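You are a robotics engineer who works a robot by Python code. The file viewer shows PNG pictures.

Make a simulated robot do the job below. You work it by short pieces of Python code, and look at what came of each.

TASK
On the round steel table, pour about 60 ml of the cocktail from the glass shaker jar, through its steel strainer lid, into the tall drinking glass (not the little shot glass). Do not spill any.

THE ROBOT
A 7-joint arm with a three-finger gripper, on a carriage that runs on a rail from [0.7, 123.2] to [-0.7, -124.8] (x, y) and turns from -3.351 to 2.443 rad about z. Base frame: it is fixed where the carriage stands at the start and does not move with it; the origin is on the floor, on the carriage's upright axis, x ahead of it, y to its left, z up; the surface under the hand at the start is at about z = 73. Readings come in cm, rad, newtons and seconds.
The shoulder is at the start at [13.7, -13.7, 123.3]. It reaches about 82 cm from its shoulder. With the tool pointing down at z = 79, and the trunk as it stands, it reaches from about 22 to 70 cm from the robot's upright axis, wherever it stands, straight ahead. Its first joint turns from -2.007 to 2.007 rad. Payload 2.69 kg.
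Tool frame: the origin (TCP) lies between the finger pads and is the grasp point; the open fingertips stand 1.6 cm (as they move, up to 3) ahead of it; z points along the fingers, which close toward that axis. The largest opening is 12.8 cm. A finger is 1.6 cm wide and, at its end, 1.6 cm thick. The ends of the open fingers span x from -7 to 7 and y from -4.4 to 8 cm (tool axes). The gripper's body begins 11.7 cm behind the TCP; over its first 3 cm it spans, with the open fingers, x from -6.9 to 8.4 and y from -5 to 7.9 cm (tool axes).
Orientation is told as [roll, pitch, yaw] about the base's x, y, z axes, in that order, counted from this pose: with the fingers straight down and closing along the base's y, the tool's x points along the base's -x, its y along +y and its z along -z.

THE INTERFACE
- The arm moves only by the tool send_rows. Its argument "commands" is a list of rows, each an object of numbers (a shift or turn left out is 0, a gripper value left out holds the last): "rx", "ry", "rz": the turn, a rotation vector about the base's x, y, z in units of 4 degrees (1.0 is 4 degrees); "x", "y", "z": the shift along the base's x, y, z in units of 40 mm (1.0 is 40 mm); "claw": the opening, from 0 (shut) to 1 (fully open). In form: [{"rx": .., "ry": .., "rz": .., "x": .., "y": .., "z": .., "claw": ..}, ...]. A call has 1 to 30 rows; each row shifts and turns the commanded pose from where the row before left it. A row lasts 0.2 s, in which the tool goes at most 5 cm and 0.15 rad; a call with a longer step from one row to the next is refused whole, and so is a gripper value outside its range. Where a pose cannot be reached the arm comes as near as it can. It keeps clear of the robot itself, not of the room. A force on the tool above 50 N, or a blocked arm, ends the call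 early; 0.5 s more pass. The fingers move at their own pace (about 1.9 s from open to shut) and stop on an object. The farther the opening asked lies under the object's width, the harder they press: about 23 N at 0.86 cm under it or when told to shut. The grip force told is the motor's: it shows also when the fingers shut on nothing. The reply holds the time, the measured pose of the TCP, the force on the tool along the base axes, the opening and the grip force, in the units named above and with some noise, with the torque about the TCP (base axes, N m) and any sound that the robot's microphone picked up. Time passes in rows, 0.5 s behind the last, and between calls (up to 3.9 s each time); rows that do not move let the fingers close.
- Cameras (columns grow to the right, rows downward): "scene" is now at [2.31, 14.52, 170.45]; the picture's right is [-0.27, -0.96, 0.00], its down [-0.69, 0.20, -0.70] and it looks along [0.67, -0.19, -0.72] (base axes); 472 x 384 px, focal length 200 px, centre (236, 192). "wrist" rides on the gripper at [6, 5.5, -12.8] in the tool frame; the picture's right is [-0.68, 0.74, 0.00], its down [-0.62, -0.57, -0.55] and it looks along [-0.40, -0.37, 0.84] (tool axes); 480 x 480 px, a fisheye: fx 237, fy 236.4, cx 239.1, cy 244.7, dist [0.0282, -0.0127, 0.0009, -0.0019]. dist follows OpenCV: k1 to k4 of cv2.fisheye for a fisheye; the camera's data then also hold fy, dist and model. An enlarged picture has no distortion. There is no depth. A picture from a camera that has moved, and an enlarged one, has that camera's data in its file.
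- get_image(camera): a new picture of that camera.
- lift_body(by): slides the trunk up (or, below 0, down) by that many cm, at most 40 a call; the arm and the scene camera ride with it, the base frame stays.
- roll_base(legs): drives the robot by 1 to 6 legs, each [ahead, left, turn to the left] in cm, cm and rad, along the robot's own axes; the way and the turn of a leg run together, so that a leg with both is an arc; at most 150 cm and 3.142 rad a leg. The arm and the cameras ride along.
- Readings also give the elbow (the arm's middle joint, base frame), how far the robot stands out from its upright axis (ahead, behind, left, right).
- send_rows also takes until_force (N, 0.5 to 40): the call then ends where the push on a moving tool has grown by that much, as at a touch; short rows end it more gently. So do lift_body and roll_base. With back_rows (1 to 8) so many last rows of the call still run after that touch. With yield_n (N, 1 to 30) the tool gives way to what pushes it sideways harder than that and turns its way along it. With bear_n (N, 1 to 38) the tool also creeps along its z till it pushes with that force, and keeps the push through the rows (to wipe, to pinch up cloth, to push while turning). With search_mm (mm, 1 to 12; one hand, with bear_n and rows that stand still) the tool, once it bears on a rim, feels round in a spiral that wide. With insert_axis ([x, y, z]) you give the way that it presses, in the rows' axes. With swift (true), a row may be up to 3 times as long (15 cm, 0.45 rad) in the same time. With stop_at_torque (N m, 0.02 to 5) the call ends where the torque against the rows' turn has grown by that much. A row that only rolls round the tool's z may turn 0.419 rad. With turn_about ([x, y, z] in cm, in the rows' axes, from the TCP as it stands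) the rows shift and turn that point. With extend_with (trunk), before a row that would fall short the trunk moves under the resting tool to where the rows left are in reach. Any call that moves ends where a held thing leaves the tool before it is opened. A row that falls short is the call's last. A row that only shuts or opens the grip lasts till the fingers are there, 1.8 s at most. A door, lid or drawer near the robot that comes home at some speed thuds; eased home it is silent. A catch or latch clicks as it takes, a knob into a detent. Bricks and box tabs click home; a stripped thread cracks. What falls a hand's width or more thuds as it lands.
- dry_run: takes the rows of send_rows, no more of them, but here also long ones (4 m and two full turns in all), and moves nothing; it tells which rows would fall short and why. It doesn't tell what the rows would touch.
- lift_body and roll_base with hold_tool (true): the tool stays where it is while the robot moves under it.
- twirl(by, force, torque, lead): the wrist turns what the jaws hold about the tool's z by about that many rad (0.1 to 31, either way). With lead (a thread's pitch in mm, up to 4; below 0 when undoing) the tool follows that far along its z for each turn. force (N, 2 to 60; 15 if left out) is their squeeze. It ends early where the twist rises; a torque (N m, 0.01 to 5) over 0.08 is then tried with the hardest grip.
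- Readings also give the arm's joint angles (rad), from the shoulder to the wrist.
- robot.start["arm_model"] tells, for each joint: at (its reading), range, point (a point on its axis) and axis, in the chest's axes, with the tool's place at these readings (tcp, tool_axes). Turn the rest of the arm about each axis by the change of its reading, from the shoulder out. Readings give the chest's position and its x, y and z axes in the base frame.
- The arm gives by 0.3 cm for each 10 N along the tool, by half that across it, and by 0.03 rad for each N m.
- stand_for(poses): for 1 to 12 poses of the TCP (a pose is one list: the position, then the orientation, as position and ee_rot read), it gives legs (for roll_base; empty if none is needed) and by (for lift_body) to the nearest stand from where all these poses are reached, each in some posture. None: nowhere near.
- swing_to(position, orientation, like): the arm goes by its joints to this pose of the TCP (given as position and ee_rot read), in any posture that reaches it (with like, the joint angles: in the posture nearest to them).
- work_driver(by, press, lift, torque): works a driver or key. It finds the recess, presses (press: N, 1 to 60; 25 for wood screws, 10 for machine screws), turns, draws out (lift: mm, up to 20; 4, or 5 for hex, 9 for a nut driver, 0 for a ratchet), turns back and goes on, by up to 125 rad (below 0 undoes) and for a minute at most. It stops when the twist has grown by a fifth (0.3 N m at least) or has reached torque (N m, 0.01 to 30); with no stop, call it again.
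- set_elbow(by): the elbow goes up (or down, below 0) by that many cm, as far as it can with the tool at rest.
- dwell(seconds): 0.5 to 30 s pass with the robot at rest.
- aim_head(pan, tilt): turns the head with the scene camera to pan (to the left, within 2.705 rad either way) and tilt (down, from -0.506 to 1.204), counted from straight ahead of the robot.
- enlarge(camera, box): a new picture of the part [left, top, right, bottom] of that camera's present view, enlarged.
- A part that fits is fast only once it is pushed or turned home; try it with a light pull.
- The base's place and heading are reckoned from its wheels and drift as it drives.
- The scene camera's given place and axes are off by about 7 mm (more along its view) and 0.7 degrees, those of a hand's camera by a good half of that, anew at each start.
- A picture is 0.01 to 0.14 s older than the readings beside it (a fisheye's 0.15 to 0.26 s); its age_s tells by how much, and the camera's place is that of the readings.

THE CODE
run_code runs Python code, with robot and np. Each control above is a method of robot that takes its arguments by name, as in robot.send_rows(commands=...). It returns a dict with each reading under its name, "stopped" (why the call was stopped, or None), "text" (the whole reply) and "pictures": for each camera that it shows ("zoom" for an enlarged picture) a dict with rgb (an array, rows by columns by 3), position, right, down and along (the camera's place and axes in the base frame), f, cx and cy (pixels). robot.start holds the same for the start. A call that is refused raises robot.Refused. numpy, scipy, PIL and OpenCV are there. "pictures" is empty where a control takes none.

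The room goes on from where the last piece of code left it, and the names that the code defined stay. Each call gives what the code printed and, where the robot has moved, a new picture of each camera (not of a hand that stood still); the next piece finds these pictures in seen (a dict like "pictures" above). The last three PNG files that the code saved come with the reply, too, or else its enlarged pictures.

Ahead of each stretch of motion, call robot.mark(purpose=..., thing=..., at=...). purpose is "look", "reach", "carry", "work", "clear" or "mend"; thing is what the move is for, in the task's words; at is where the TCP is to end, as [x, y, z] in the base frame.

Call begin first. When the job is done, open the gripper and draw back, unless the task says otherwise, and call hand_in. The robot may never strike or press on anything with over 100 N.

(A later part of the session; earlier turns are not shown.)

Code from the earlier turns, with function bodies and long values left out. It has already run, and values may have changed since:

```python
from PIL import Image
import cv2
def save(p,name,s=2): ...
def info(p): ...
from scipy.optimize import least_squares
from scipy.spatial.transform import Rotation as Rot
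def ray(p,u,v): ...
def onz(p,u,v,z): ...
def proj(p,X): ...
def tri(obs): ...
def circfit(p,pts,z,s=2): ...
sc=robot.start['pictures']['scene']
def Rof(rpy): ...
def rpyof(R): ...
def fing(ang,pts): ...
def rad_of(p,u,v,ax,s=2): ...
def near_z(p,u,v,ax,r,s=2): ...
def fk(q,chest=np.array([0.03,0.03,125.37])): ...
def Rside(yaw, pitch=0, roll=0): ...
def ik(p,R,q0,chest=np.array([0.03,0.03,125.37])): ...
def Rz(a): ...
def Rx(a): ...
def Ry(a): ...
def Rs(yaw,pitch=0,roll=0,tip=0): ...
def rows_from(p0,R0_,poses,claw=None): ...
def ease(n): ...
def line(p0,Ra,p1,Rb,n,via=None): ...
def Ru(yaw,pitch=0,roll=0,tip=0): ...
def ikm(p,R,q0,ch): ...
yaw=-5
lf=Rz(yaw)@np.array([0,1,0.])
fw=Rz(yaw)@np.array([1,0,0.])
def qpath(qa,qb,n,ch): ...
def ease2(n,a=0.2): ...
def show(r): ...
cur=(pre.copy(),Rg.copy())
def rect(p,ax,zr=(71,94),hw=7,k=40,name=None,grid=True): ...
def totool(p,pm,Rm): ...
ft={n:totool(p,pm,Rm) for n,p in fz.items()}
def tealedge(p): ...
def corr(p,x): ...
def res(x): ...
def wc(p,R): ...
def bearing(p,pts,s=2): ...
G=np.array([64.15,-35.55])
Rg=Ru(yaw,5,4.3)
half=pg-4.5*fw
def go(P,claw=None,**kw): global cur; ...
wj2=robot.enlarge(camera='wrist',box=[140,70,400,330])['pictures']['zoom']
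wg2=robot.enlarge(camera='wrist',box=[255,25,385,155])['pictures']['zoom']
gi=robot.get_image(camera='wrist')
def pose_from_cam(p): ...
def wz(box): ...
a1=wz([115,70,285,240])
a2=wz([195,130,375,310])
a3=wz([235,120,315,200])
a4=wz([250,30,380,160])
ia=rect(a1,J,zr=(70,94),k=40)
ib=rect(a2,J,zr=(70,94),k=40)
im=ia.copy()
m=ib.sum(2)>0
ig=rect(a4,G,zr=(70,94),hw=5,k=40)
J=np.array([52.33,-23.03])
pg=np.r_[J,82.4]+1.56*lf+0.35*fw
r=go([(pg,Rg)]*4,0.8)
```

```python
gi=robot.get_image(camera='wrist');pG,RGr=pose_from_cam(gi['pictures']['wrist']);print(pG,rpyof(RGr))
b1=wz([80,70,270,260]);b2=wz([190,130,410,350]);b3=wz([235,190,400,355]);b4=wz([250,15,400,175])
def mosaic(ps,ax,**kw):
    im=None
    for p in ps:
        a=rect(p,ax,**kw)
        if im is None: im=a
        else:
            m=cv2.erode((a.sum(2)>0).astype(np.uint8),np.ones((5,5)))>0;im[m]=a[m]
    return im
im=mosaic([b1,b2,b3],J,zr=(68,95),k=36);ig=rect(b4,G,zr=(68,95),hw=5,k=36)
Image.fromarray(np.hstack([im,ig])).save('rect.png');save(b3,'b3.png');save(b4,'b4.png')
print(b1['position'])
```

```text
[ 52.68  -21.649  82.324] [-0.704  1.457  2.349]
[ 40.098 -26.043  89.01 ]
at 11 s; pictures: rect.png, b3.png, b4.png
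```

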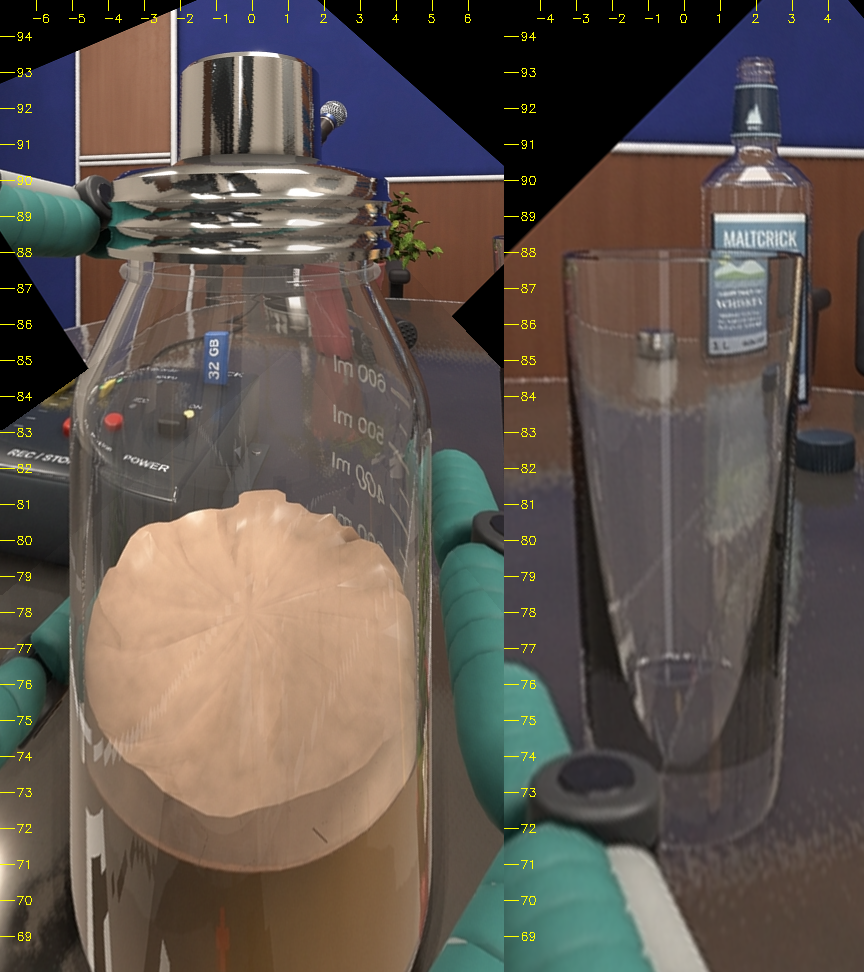

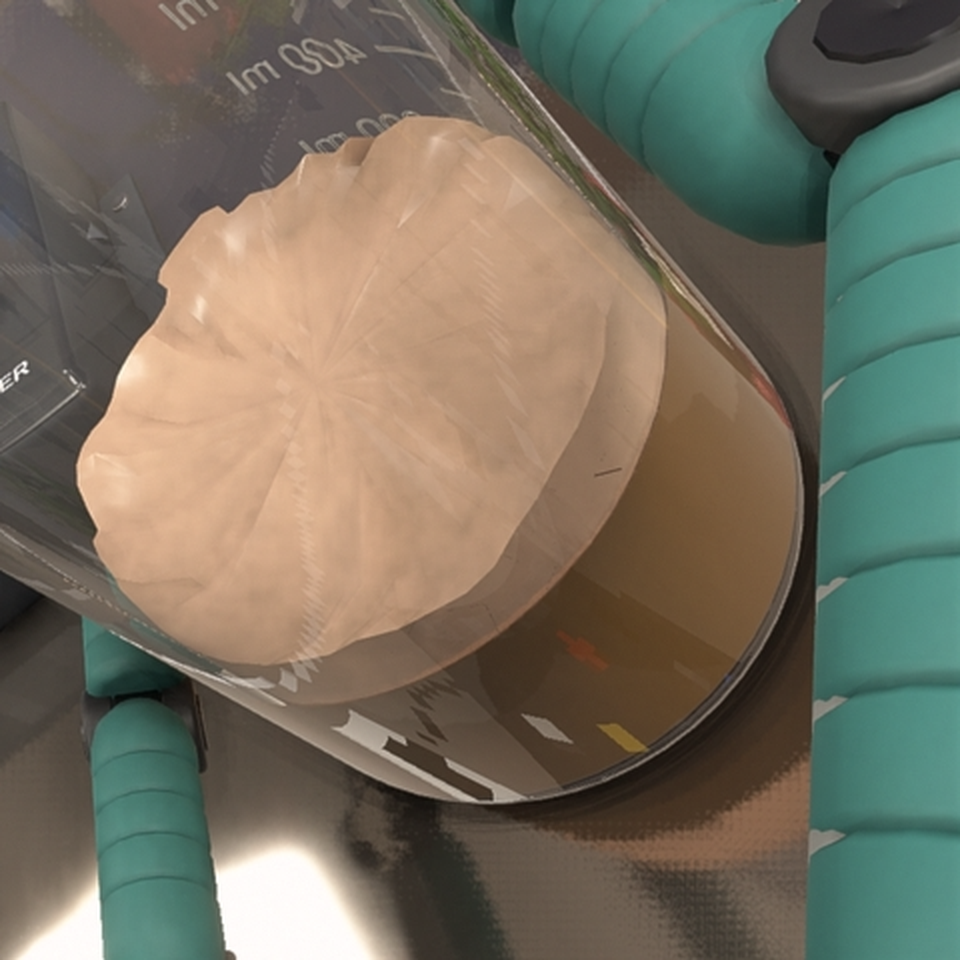

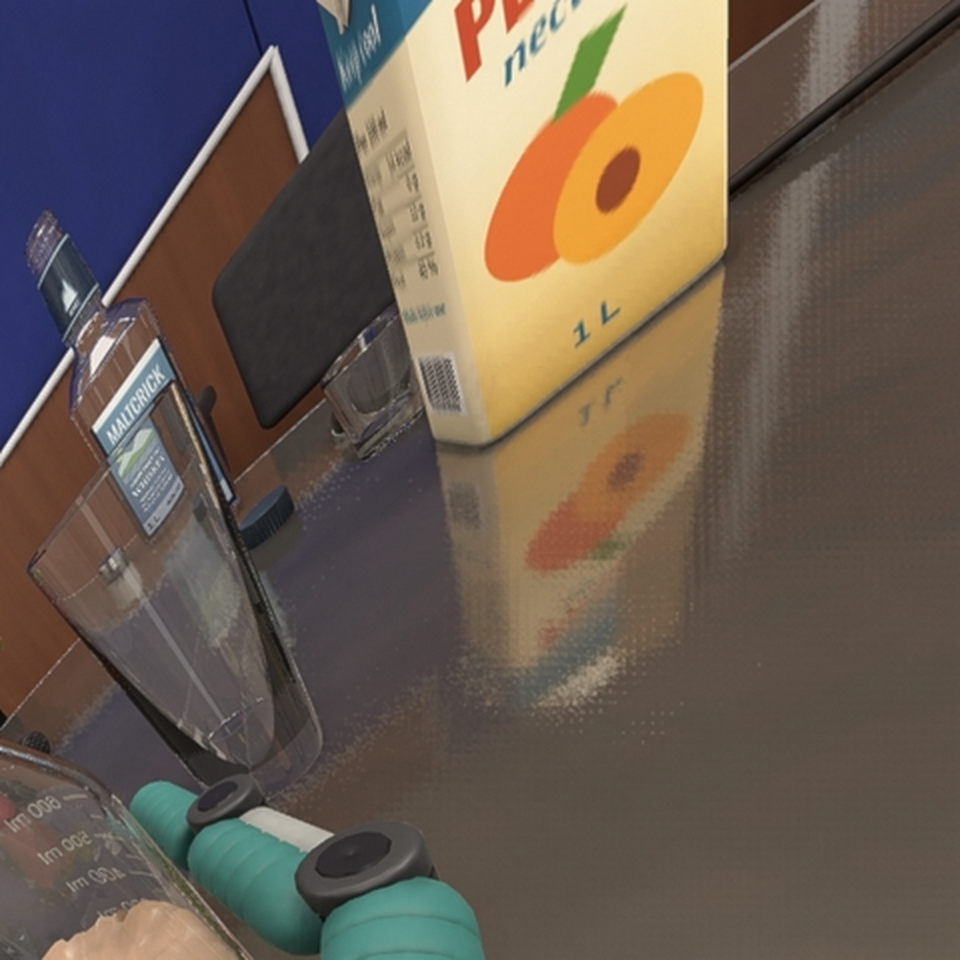

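```python
for uv in [(490,447),(727,262),(440,440)]: print('carton',onz(b4,uv[0]/2,uv[1]/2,73.15))
zs=np.array([73.45,73.9,83.7,87.2,89.6,90.2,92.9]);rs=np.array([4.0,4.35,4.35,3.15,3.15,1.7,1.7])
zz=np.linspace(zs[0],zs[-1],2000);rr=np.interp(zz,zs,rs);dzz=zz[1]-zz[0]
def Vol(al,h=0):
    a=np.radians(al)  # level h above the lip
    s0=1.7+((zz-92.9)*np.cos(a)-h)/np.sin(a)
    c=np.clip(s0/rr,-1,1);return float((rr**2*(np.arccos(c)-c*np.sqrt(1-c*c))).sum()*dzz)
from scipy.optimize import brentq
for al in (60,70,75,80,82,84,86,87,88,89,90,91,92,93,94,96):
    print(al,round(Vol(al)),'head at 230/170: %.2f %.2f'%(brentq(lambda h:Vol(al,h)-230,-12,5),brentq(lambda h:Vol(al,h)-170,-12,5)))
# rigid body = hand + jar, offsets from TCP when upright (commanded frame)
J=np.array([52.24,-23.02])
up=np.array([0,0,1.])
LIP=np.r_[J,92.9]+1.75*lf-pg
prof=[(73.15,4.2),(73.6,4.6),(78,4.6),(83.7,4.6),(85.5,4.1),(87.8,3.72),(89.8,3.72),(90.1,2.8),(90.3,1.9),(91.6,1.9),(92.9,1.9)]
body=[np.r_[J+r_*np.array([np.cos(t),np.sin(t)]),z,0] for z,r_ in prof for t in np.linspace(0,2*np.pi,24,endpoint=False)]
for a in np.radians([90,-30,210]):
    for r_,z,s_ in [(6.78,1.1,.82),(6.78,0,.82),(6.78,-1.2,.85),(7.44,-2.35,1.25),(7.3,-4.5,1.2),(7.7,-6.5,1.3),(6.3,-9,1.2)]:
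        body.append(np.r_[pg+Rg@np.array([r_*np.cos(a),r_*np.sin(a),z]),s_])
body=np.array(body);body[:,:3]-=pg
def Dtip(al): return Rot.from_rotvec(-np.radians(al)*fw).as_matrix()
def clear(p,R):
    X=p+body[:,:3]@(R@Rg.T).T
    d=np.linalg.norm(X[:,:2]-G,axis=1)-np.interp(X[:,2],[73,87.9],[2.65,3.33]);h=X[:,2]-87.9
    sd=np.where(h>0,np.hypot(np.maximum(d,0),h),d)-body[:,3]
    car=np.linalg.norm(X[:,:2]-[74.5,-60.5],axis=1)-5.3-body[:,3]
    return round(float(sd.min()),2),round(float(car.min()),1),round(float((X[:,2]-body[:,3]).min()-73.15),1)
def pourpose(al,back=1.6,above=2.2):
    D=Dtip(al);L=np.r_[G,87.9+above]-back*lf
    return L-D@LIP,D@Rg
for al,b,ab in [(60,3.5,3),(70,2.8,2.8),(75,2.3,2.6),(80,1.9,2.4),(85,1.6,2.2),(90,1.5,2.2),(94,1.4,2.2)]:
    print(al,pourpose(al,b,ab)[0],clear(*pourpose(al,b,ab)))
```

```text
carton [ 72.535 -55.123  73.15 ]
carton [ 69.028 -61.222  73.15 ]
carton [ 78.173 -57.834  73.15 ]
60 808 head at 230/170: -6.48 -7.17
70 707 head at 230/170: -4.18 -4.81
75 603 head at 230/170: -3.03 -3.64
80 472 head at 230/170: -1.91 -2.47
82 417 head at 230/170: -1.47 -2.02
84 363 head at 230/170: -1.05 -1.57
86 309 head at 230/170: -0.63 -1.14
87 282 head at 230/170: -0.42 -0.93
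88 256 head at 230/170: -0.21 -0.72
89 230 head at 230/170: -0.00 -0.51
90 205 head at 230/170: 0.20 -0.30
91 181 head at 230/170: 0.39 -0.10
92 158 head at 230/170: 0.59 0.11
93 135 head at 230/170: 0.78 0.31
94 113 head at 230/170: 0.97 0.50
96 74 head at 230/170: 1.35 0.88
60 [ 63.483 -48.229  85.816] (0.77, 3.0, 4.7)
70 [ 63.479 -48.272  87.289] (0.8, 2.9, 6.8)
75 [ 63.5   -48.033  87.968] (0.66, 3.0, 7.8)
80 [ 63.519 -47.816  88.666] (0.58, 3.1, 8.9)
85 [ 63.536 -47.619  89.376] (0.58, 3.2, 10.1)
90 [ 63.543 -47.543  90.292] (0.74, 3.2, 11.5)
94 [ 63.555 -47.404  91.024] (0.83, 3.3, 12.6)
at 11 s; pictures: none, as the robot has not moved
```

```python
pe,Re=pourpose(72,2.7,3.0)
robot.mark(purpose='carry',thing='glass shaker jar',at=[float(v) for v in pe])
pl=pg+np.array([-0.2,-0.5,3.5])
r=go(line(pg,Rg,pl,Rg,5)+[(pl,Rg)]*3,0.8)
print(r['text'])
c1=wz([80,70,270,260]);c2=wz([190,130,410,350]);c3=wz([235,190,400,355])
Jl=J+(pl-pg)[:2]
im=mosaic([c1,c2,c3],Jl,zr=(68+3.5,95+3.5),k=36);im0=mosaic([b1,b2,b3],J,zr=(68,95),k=36)
Image.fromarray(np.hstack([im0,im])).save('rect.png')
```

```text
{'stopped': None, 'time_s': 12.8, 'position': [52.53, -22.08, 85.94], 'ee_rot': [-0.713, 1.458, 2.34], 'wrist_force': [-0.7, 0.2, -7.3], 'moment': [0.05, -0.05, -0.04], 'finger_gap': 11.9, 'finger_force': 22.7, 'joint angles': [0.534, 0.62, 2.044, 1.737, 1.229, 2.244, -1.295], 'chest position': [-0.04, -0.07, 125.28]}
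err [-0.085 -0.074  0.04 ] [-0.072 -0.11   0.11 ]
time_s: 12.8
position: [52.53, -22.08, 85.94]
ee_rot: [-0.713, 1.458, 2.34]
wrist_force: [-0.7, 0.2, -7.3]
mean force: [-0.12, -0.05, -6.59]
moment: [0.05, -0.05, -0.04]
finger_gap: 11.9
finger_force: 22.7
joint angles: [0.534, 0.62, 2.044, 1.737, 1.229, 2.244, -1.295]
elbow: [29.46, -30.02, 109.15]
joints allow a turn about the tool's z of: [4.538, -2.793]
trunk travel left (down, up): [-87.0, 12.0]
robot x, y, heading: [-0.04, 0.11, 0.0]
stands out: [55.4, 21.8, 144.3, 145.8]
chest position: [-0.04, -0.07, 125.28]
chest axes: [[1.0, 0.0, -0.0005], [0.0, 1.0, 0.0003], [0.0005, -0.0003, 1.0]]
head pan, tilt: [-0.276, 0.799]
at 13 s; pictures: scene, wrist, rect.png
```

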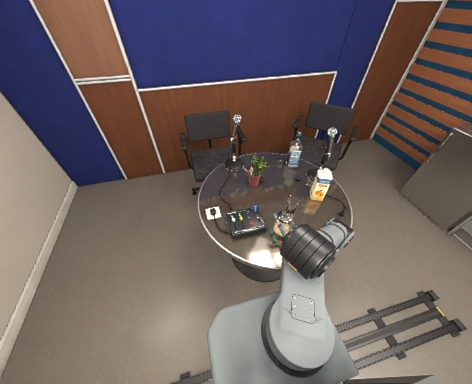

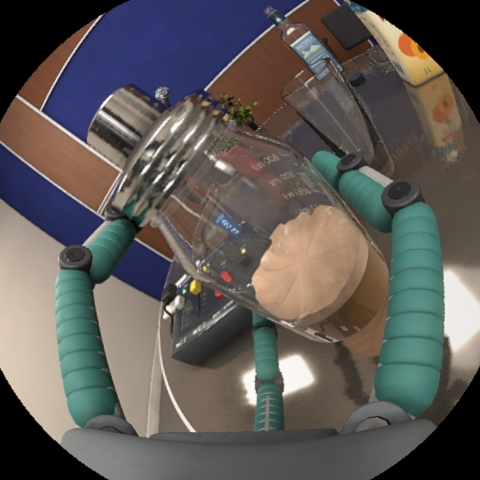

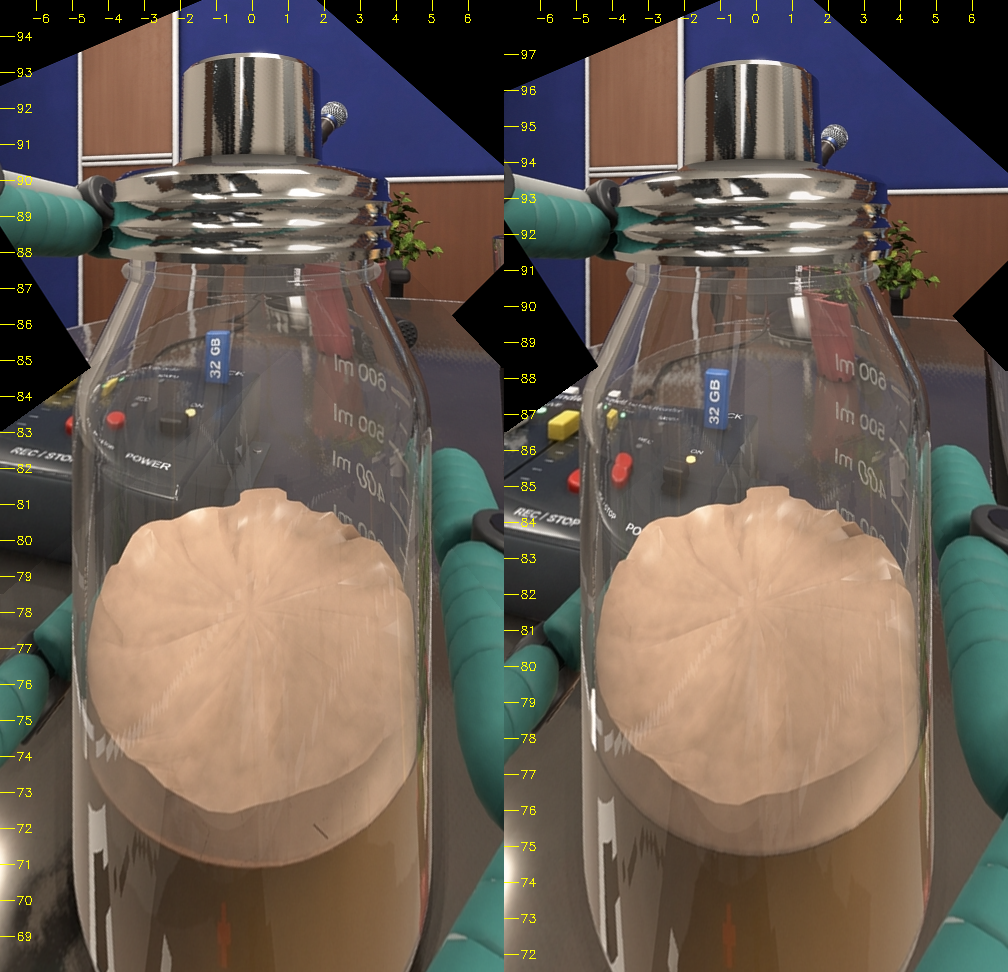

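```python
d1=wz([80,70,270,260]);d3=wz([235,190,400,355])
def blend(a,b):
    ga=cv2.cvtColor(a['rgb'],cv2.COLOR_RGB2GRAY);gb_=cv2.cvtColor(b['rgb'],cv2.COLOR_RGB2GRAY);return np.dstack([ga,gb_,gb_])
Image.fromarray(np.vstack([np.hstack([blend(b1,c1),blend(b3,c3)]),np.hstack([blend(c1,d1),blend(c3,d3)])])).save('cmp.png')
def bez(Ps,t):
    Ps=[np.array(p,float) for p in Ps]
    while len(Ps)>1: Ps=[(1-t)*a+t*b for a,b in zip(Ps[:-1],Ps[1:])]
    return Ps[0]
def sm(t): t=np.clip(t,0,1);return 3*t*t-2*t**3
ctrl=[pl,[51.5,-30,88.5],[50,-53,89],[59,-51.5,88.5],pe]
path=[]
for t in ease2(26,0.25):
    path.append((bez(ctrl,t),Dtip(72*sm((t-0.1)/0.9))@Rg))
for (p,R),t in zip(path,ease2(26,0.25)): print(p,round(72*sm((t-0.1)/0.9)),clear(p,R))
print(robot.dry_run(commands=rows_from(pl,Rg,path+[pourpose(85),pourpose(95)]))['text'])
```

```text
[ 52.597 -22.134  85.941] 0 (8.87, 32.0, 3.5)
[ 52.544 -22.533  86.061] 0 (8.71, 31.7, 3.7)
[ 52.455 -23.248  86.254] 0 (8.44, 31.2, 3.9)
[ 52.335 -24.344  86.507] 0 (7.85, 30.4, 4.1)
[ 52.192 -25.89   86.807] 0 (7.03, 29.2, 4.4)
[ 52.049 -27.936  87.135] 0 (6.19, 27.7, 4.7)
[ 51.946 -30.446  87.465] 2 (5.44, 25.9, 5.0)
[ 51.93  -33.073  87.748] 5 (5.08, 24.1, 5.2)
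[ 52.019 -35.683  87.982] 9 (5.1, 22.1, 5.3)
[ 52.228 -38.203  88.169] 13 (5.36, 19.9, 5.4)
[ 52.564 -40.57   88.313] 18 (5.84, 17.8, 5.6)
[ 53.032 -42.731  88.417] 24 (6.51, 15.9, 5.7)
[ 53.631 -44.643  88.484] 30 (6.45, 14.3, 6.0)
[ 54.356 -46.275  88.517] 36 (6.07, 12.7, 6.3)
[ 55.199 -47.603  88.52 ] 42 (5.69, 11.3, 6.8)
[ 56.147 -48.618  88.495] 48 (5.29, 10.1, 7.0)
[ 57.182 -49.317  88.446] 54 (4.88, 8.9, 7.1)
[ 58.282 -49.709  88.376] 59 (4.46, 7.7, 7.2)
[ 59.422 -49.815  88.287] 64 (4.03, 6.5, 7.4)
[ 60.549 -49.668  88.185] 67 (3.35, 5.4, 7.5)
[ 61.503 -49.372  88.086] 70 (2.61, 4.6, 7.6)
[ 62.254 -49.034  88.   ] 71 (1.98, 3.9, 7.6)
[ 62.811 -48.725  87.931] 72 (1.47, 3.4, 7.5)
[ 63.189 -48.485  87.88 ] 72 (1.12, 3.1, 7.5)
[ 63.407 -48.336  87.848] 72 (0.9, 3.0, 7.5)
[ 63.478 -48.285  87.838] 72 (0.83, 2.9, 7.5)
every row is in reach
at 13 s; pictures: scene, wrist, cmp.png
```

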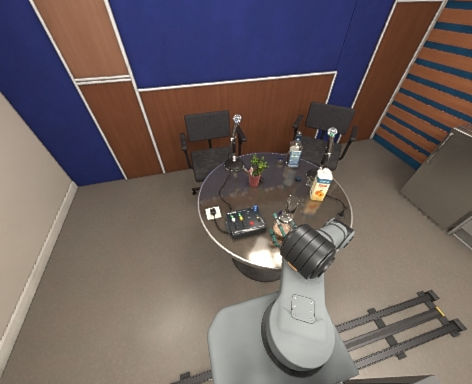

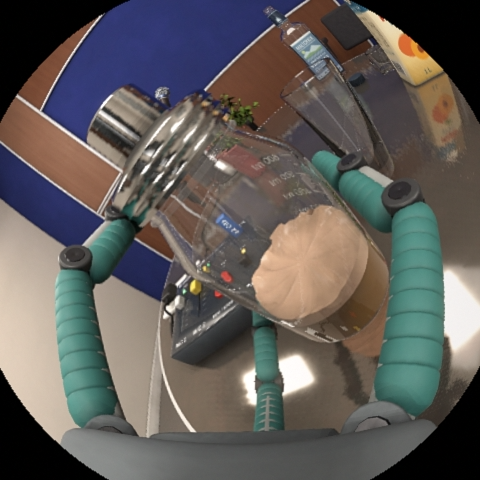

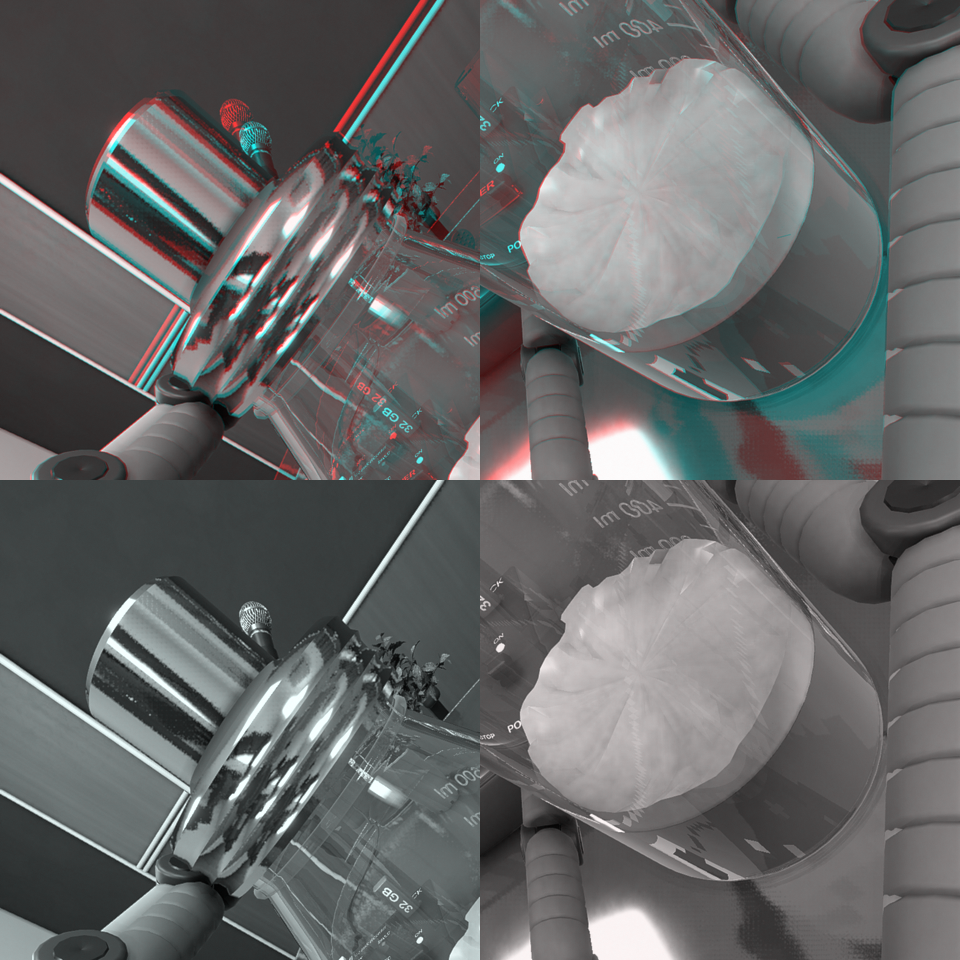

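```python
pe,Re=pourpose(72,3.2,3.2)
ctrl=[pl,[52,-30,88.5],[51,-53,89],[59,-51.5,88.8],pe]
path=[(bez(ctrl,t),Dtip(72*sm((t-0.1)/0.9))@Rg) for t in ease2(26,0.25)]
print(min(clear(*p)[0] for p in path))
robot.mark(purpose='carry',thing='glass shaker jar',at=[float(v) for v in pe])
r=go(path+[(pe,Re)]*4,0.8);print(r.get('mean force'))
```

```text
1.31
{'stopped': None, 'time_s': 18.9, 'position': [63.33, -48.85, 88.08], 'ee_rot': [1.538, 0.39, -1.754], 'wrist_force': [1.6, 0.1, -6.7], 'moment': [0.17, -0.06, 0.01], 'finger_gap': 11.9, 'finger_force': 23.1, 'joint angles': [0.859, 0.168, 2.154, 0.414, 1.787, 1.398, -1.119], 'chest position': [-0.03, -0.1, 125.26]}
err [-0.104 -0.067  0.042] [ 0.152  0.171 -0.029]
[-0.11, -0.33, -7.03]
at 19 s; pictures: scene, wrist
```

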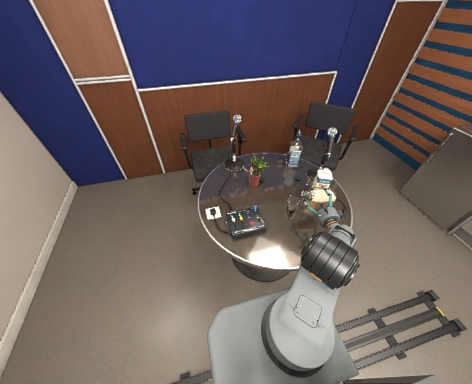

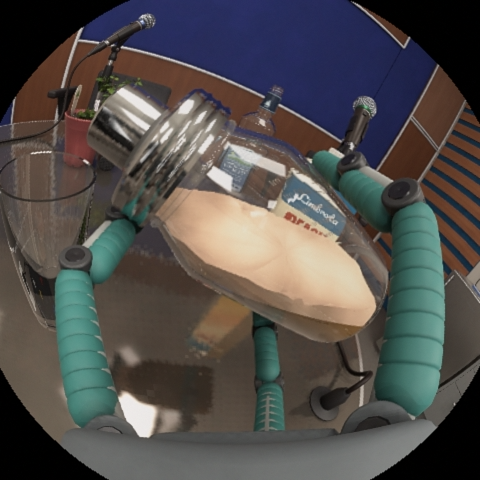

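```python
e1=wz([0,70,190,260]);e2=wz([130,130,400,370]);e3=wz([0,230,120,350])
s1=robot.enlarge(camera='scene',box=[272,176,332,226])['pictures']['zoom']
def circ(c,n,r_):
    n=np.array(n,float);a=np.cross(n,[1,0.1,0.2]);a/=np.linalg.norm(a);b=np.cross(n,a);t=np.linspace(0,2*np.pi,60)[:,None]
    return np.array(c)+r_*(np.cos(t)*a+np.sin(t)*b)
def overlay(p,curves,s=2):
    im=cv2.resize(p['rgb'],None,fx=s,fy=s,interpolation=cv2.INTER_CUBIC)
    for c in curves:
        for q in proj(p,c)*s: cv2.circle(im,(int(q[0]),int(q[1])),1,(255,255,0),-1)
    return im
pn,Rn=pose_from_cam(robot.get_image(camera='wrist')['pictures']['wrist'])
def jarpt(z,pn,Rn): return pn+Rn@RGr.T@(np.r_[J,z]-pG)
axn=Rn@RGr.T@up;print('tilt',np.degrees(np.arccos(axn[2])),axn,jarpt(92.9,pn,Rn))
cv=[circ(np.r_[G,87.9],up,3.3),circ(np.r_[G,73.15],up,2.5),circ(jarpt(92.8,pn,Rn),axn,1.88),circ(jarpt(89.7,pn,Rn),axn,3.7),circ(jarpt(73.6,pn,Rn),axn,4.55)]
Image.fromarray(overlay(e1,cv)).save('e1.png');Image.fromarray(overlay(e2,cv)).save('e2.png');Image.fromarray(overlay(s1,cv)).save('s1.png')
```

```text
tilt 71.80686133256387 [0.084 0.946 0.312] [ 63.965 -39.4    92.585]
at 19 s; pictures: e1.png, e2.png, s1.png
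```

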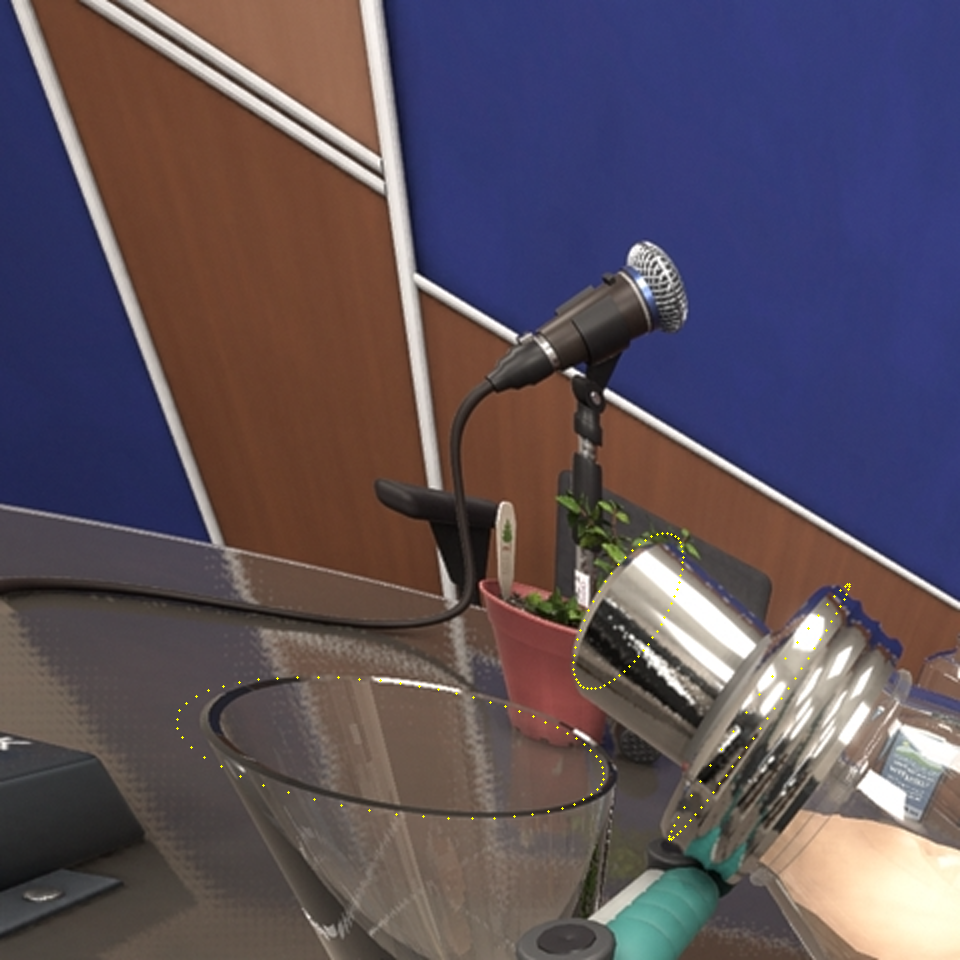

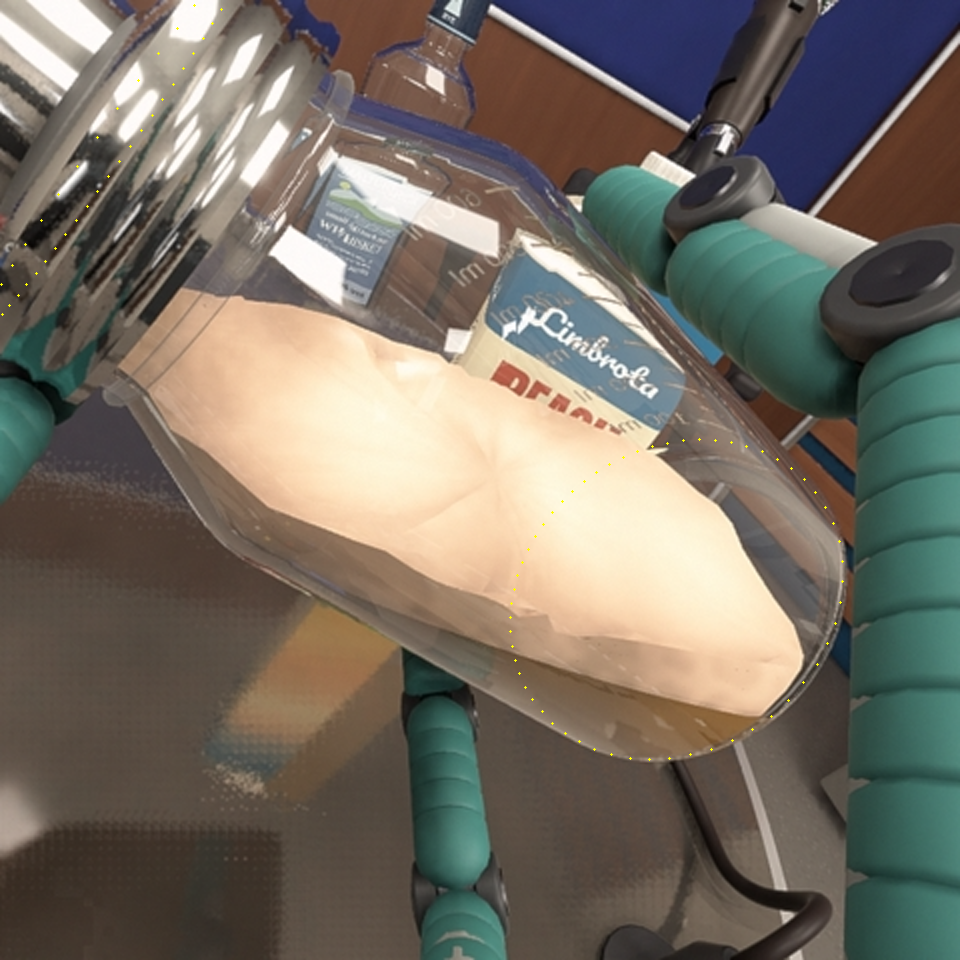

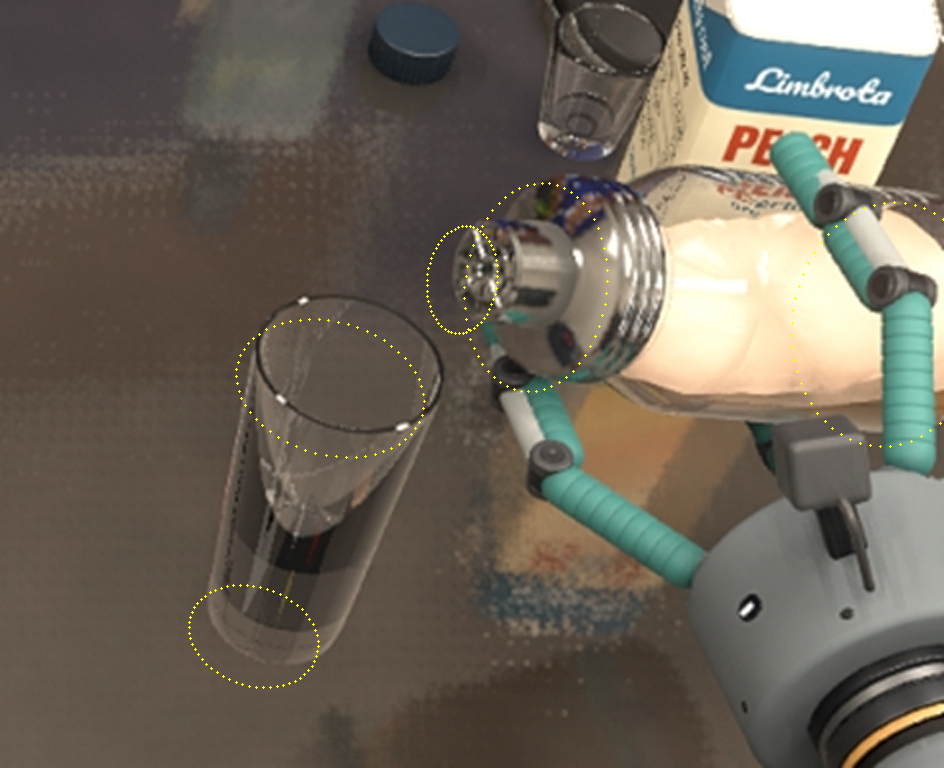

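```python
f1=wz([0,135,105,225]);f2=wz([80,75,180,175])
save(f1,'f1.png');save(f2,'f2.png')
s2=robot.enlarge(camera='scene',box=[282,186,318,214])['pictures']['zoom'];save(s2,'s2.png')
print(info(s2),info(sc))
```

```text
{'position': [2.42, 14.43, 170.44], 'right': [-0.2725, -0.9621, -0.0004], 'down': [-0.6904, 0.1958, -0.6964], 'along': [0.6701, -0.1895, -0.7176], 'f': 2616.9, 'cx': -603.1, 'cy': 87.1, 'age_s': 0.021} {'position': [2.31, 14.52, 170.45], 'right': [-0.2725, -0.9621, 0.0], 'down': [-0.6899, 0.1954, -0.697], 'along': [0.6706, -0.19, -0.7171], 'f': 199.6, 'cx': 236.0, 'cy': 192.0, 'age_s': 0.022}
at 19 s; pictures: f1.png, f2.png, s2.png
```

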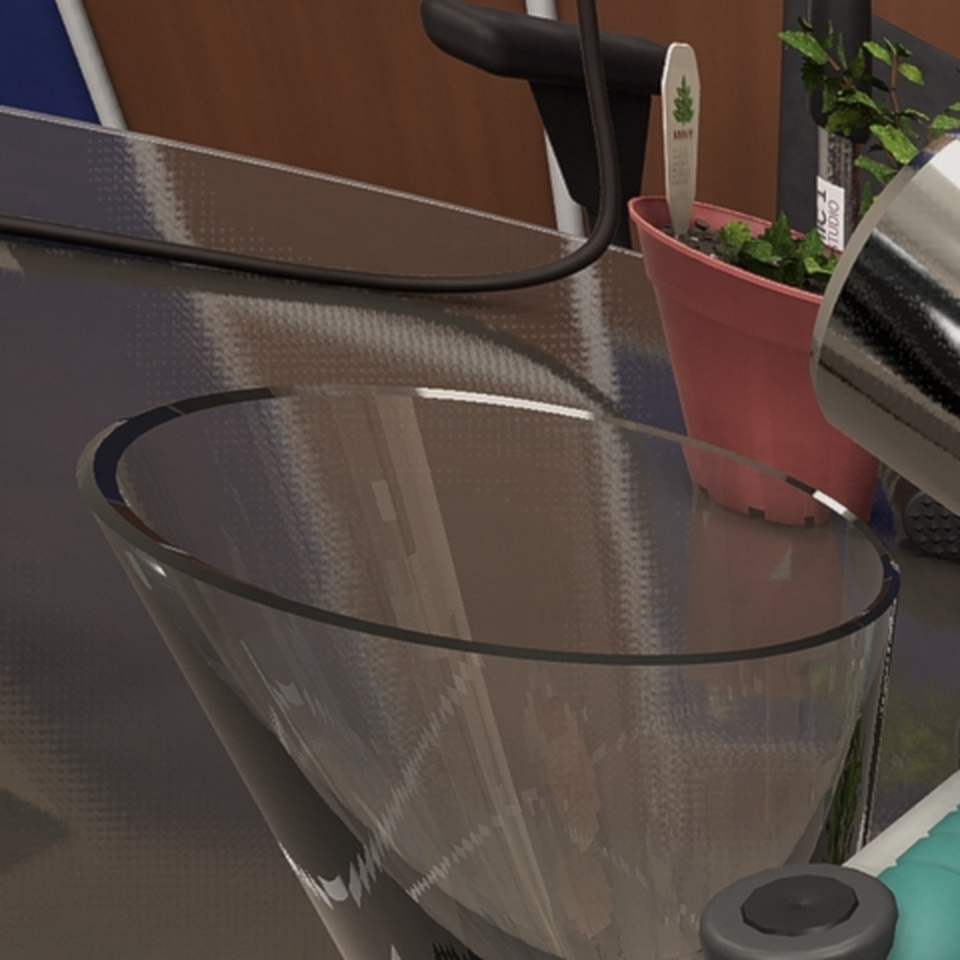

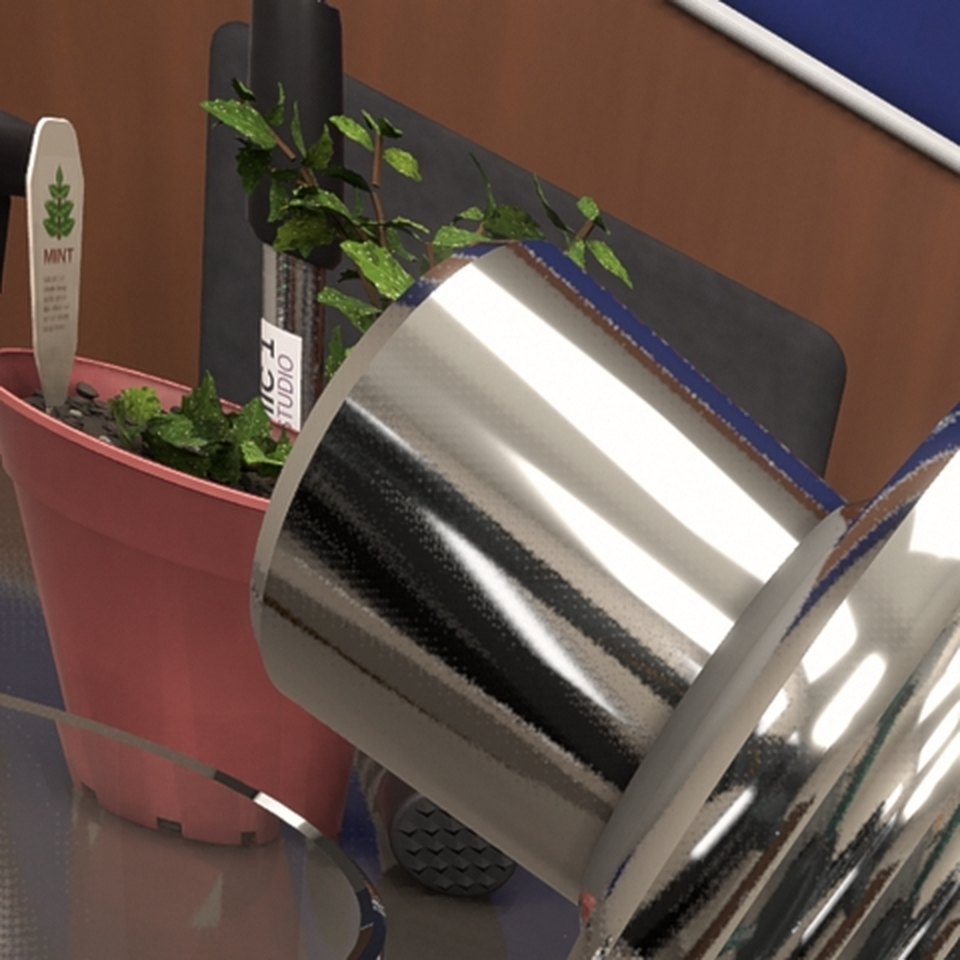

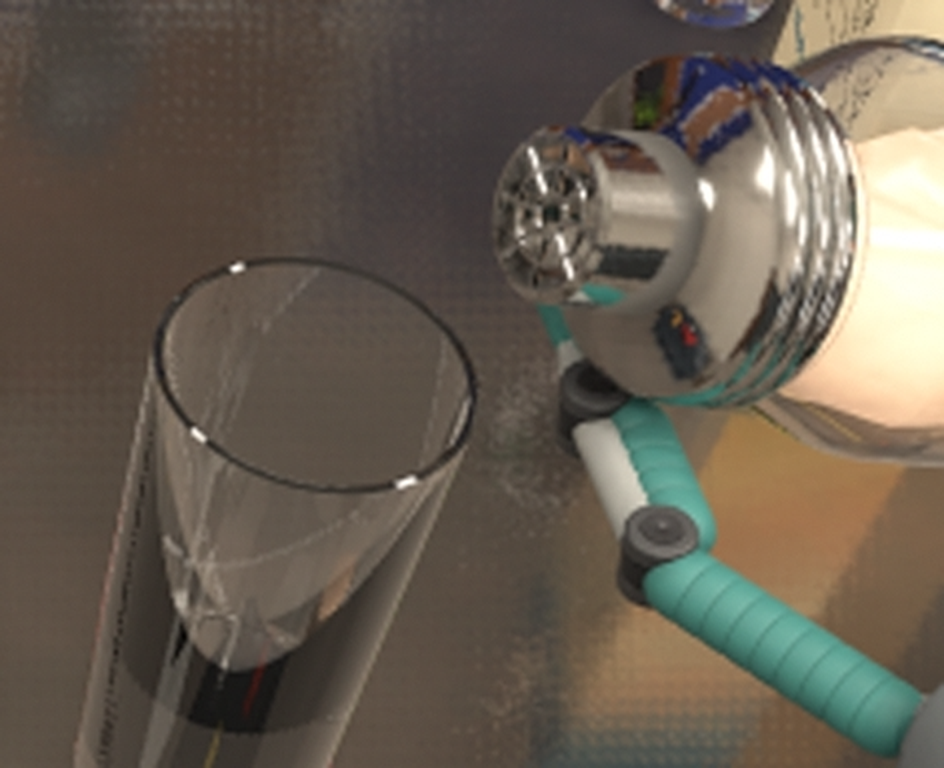

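```python
rimW=[(98,470),(125,425),(220,397),(340,388),(500,401),(680,438),(830,503),(888,575),(860,622),(760,655),(640,660),(480,648),(300,608),(160,548)]
rimS=[(158,355),(238,267),(320,260),(420,300),(474,385),(405,483),(330,489),(198,435)]
spW=[(520,244),(480,258),(440,290),(390,345),(340,402),(295,480),(265,570),(259,630),(280,690)]
silW=[(600,292),(700,378),(830,495),(330,724),(450,810),(570,892)]
silS=[(600,130),(570,306)]
def raycirc(p,u,v,c,n,r_):
    o,d=ray(p,u/2,v/2);C=circ2(c,n,r_);q=C-o;t=q@d;dist=np.linalg.norm(q-t[:,None]*d,axis=1)
    X=o+d*((c-o)@n)/(d@n);return dist.min()*np.sign(np.linalg.norm(X-c)-r_)
def circ2(c,n,r_):
    a=np.cross(n,[1,0.1,0.2]);a/=np.linalg.norm(a);b=np.cross(n,a);t=np.linspace(0,2*np.pi,6000)[:,None]
    return c+r_*(np.cos(t)*a+np.sin(t)*b)
def raycyl(p,u,v,c,n,r_):
    o,d=ray(p,u/2,v/2);m=np.cross(d,n);return abs((o-c)@m)/np.linalg.norm(m)-r_
def res2(x):
    g,rg_,c,rs_,off=x[:3],x[3],x[4:7],x[7],x[8:11]
    S2=dict(s2);S2['position']=s2['position']+off
    out=[raycirc(f1,u,v,g,up,rg_)/0.015 for u,v in rimW]+[raycirc(S2,u,v,g,up,rg_)/0.03 for u,v in rimS]
    out+=[raycirc(f2,u,v,c-0.15*axn,axn,rs_)/0.02 for u,v in spW]+[raycyl(f2,u,v,c,axn,rs_)/0.02 for u,v in silW]+[raycyl(S2,u,v,c,axn,rs_)/0.05 for u,v in silS]
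    out+=list((proj(S2,c)[0]*2-(552,215))/2)+list(off/1.2)+[(rs_-1.87)/0.04]
    return np.array(out)
x0=np.r_[G,87.9,3.22,jarpt(92.9,pn,Rn),1.88,-0.5,1,0]
s=least_squares(res2,x0,diff_step=1e-5);print(s.x,np.std(s.fun));print(np.sqrt(np.diag(np.linalg.inv(s.jac.T@s.jac))));print(x0, f1['position'],f2['position'])
for z in (87.5,87.7,87.9):print(z,circfit(f1,rimW,z))
```

```text
[ 64.463 -35.679  87.893   3.285  63.585 -39.488  92.519   1.83   -0.257   0.863  -0.45 ] 0.9224387560472628
[0.106 0.063 0.06  0.027 0.102 0.033 0.026 0.018 0.41  0.469 0.607]
[ 64.15  -35.55   87.9     3.22   63.965 -39.4    92.585   1.88   -0.5     1.      0.   ] [ 51.737 -43.3    95.221] [ 51.737 -43.3    95.221]
87.5 [ 65.15 -35.27   3.47   0.03]
87.7 [ 64.81 -35.48   3.38   0.03]
87.9 [ 64.46 -35.69   3.29   0.03]
at 19 s; pictures: none, as the robot has not moved
```

```python
cs=jarpt(92.9,pn,Rn)+np.array([-0.25,-0.07,-0.05])
def hitcyl(p,u,v,c,n,r_,s=2):
    o,d=ray(p,u/s,v/s);q=o-c;qp=q-(q@n)*n;dp=d-(d@n)*n
    a=dp@dp;b=2*qp@dp;cc=qp@qp-r_*r_
    t=(-b-np.sqrt(b*b-4*a*cc))/(2*a);return o+t*d
lipz=cs[2]-1.7*np.sin(np.radians(71.8))
for uv in [(480,648),(540,667),(600,684),(680,704)]:
    for r_ in (4.35,4.45):
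        X=hitcyl(e2,*uv,cs,axn,r_);print(uv,r_,X,round(Vol(71.8,X[2]-lipz)))
d=robot.dwell(seconds=4);print(d['text'])
```

```text
(480, 648) 4.35 [ 58.639 -50.63   87.133] 228
(480, 648) 4.45 [ 58.507 -50.489  87.287] 243
(540, 667) 4.35 [ 58.389 -51.865  87.192] 234
(540, 667) 4.45 [ 58.278 -51.721  87.326] 247
(600, 684) 4.35 [ 58.181 -53.179  87.248] 239
(600, 684) 4.45 [ 58.083 -53.03   87.369] 252
(680, 704) 4.35 [ 57.968 -55.11   87.306] 245
(680, 704) 4.45 [ 57.883 -54.949  87.414] 257
time_s: 22.9
position: [63.34, -48.85, 88.07]
ee_rot: [1.538, 0.39, -1.754]
wrist_force: [-0.5, 0.4, -6.9]
mean force: [-0.03, 0.0, -6.9]
moment: [0.17, -0.06, 0.0]
finger_gap: 11.9
finger_force: 22.7
joint angles: [0.859, 0.168, 2.154, 0.414, 1.787, 1.398, -1.119]
elbow: [27.52, -31.01, 106.19]
trunk travel left (down, up): [-87.0, 12.0]
robot x, y, heading: [-0.04, 0.11, 0.0]
stands out: [66.5, 21.9, 144.3, 145.8]
chest position: [-0.02, -0.1, 125.26]
chest axes: [[1.0, 0.0, -0.0007], [0.0, 1.0, 0.0006], [0.0007, -0.0006, 1.0]]
head pan, tilt: [-0.276, 0.799]
at 23 s; pictures: scene, wrist
```

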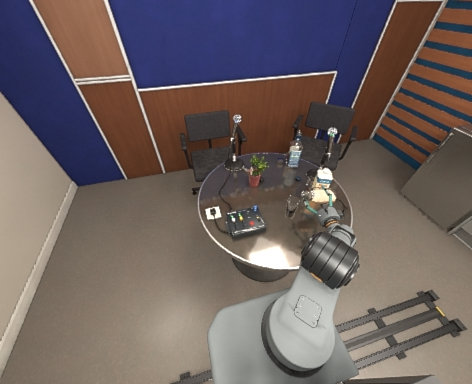

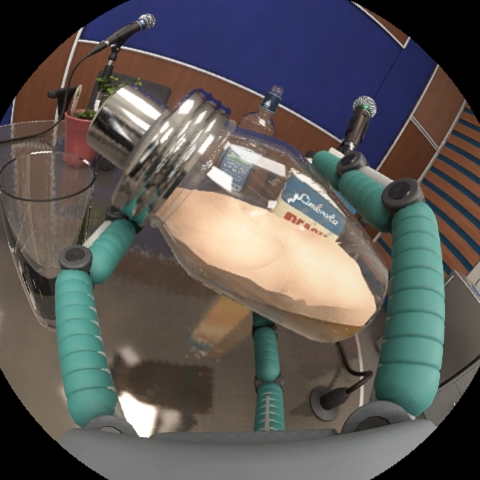

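```python
G=np.array([64.40,-35.66]);LIP=LIP-0.3*fw-0.08*up;body[:11*24,:3]+=-0.25*fw
seq=[pourpose(85,1.6,2.4),pourpose(90,1.5,2.3),pourpose(94,1.5,2.3),pourpose(98,1.5,2.3)]
print([clear(*p) for p in seq]);print(robot.dry_run(commands=rows_from(*cur,seq))['text'])
p85,R85=seq[0]
P=line(cur[0],cur[1],p85,R85,10);print([clear(*p)[0] for p in P])
robot.mark(purpose='work',thing='pour the cocktail into the tall drinking glass',at=[float(v) for v in p85])
r=go(P+[(p85,R85)]*2,0.8)
```

```text
[(0.43, 2.9, 10.3), (0.59, 2.9, 11.6), (0.78, 3.0, 12.7), (0.95, 3.1, 13.0)]
every row is in reach
[1.22, 1.13, 1.03, 0.92, 0.81, 0.7, 0.61, 0.53, 0.47, 0.43]
{'stopped': None, 'time_s': 25.7, 'position': [64.06, -47.81, 89.69], 'ee_rot': [1.562, 0.163, -1.748], 'wrist_force': [-0.2, -0.4, -6.8], 'moment': [0.15, -0.04, 0.0], 'finger_gap': 11.9, 'finger_force': 22.7, 'joint angles': [0.668, 0.401, 2.051, 0.609, 1.749, 1.508, -1.461], 'chest position': [-0.02, -0.09, 125.26]}
err [-0.032 -0.134  0.107] [ 0.068  0.051 -0.091]
at 26 s; pictures: scene, wrist
```

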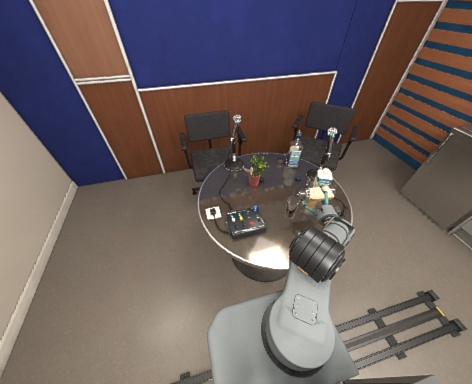

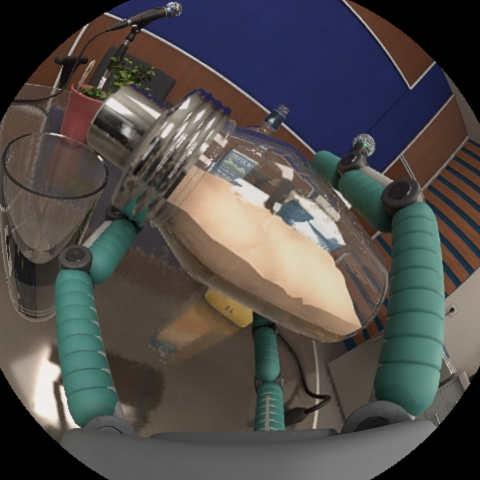

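```python
f1=wz([10,85,180,255]);e2=wz([130,130,400,370])
s1=robot.enlarge(camera='scene',box=[274,182,320,222])['pictures']['zoom']
save(f1,'f1.png');save(e2,'e2.png');save(s1,'s1.png');sref=s1
```

```text
at 26 s; pictures: f1.png, e2.png, s1.png
```

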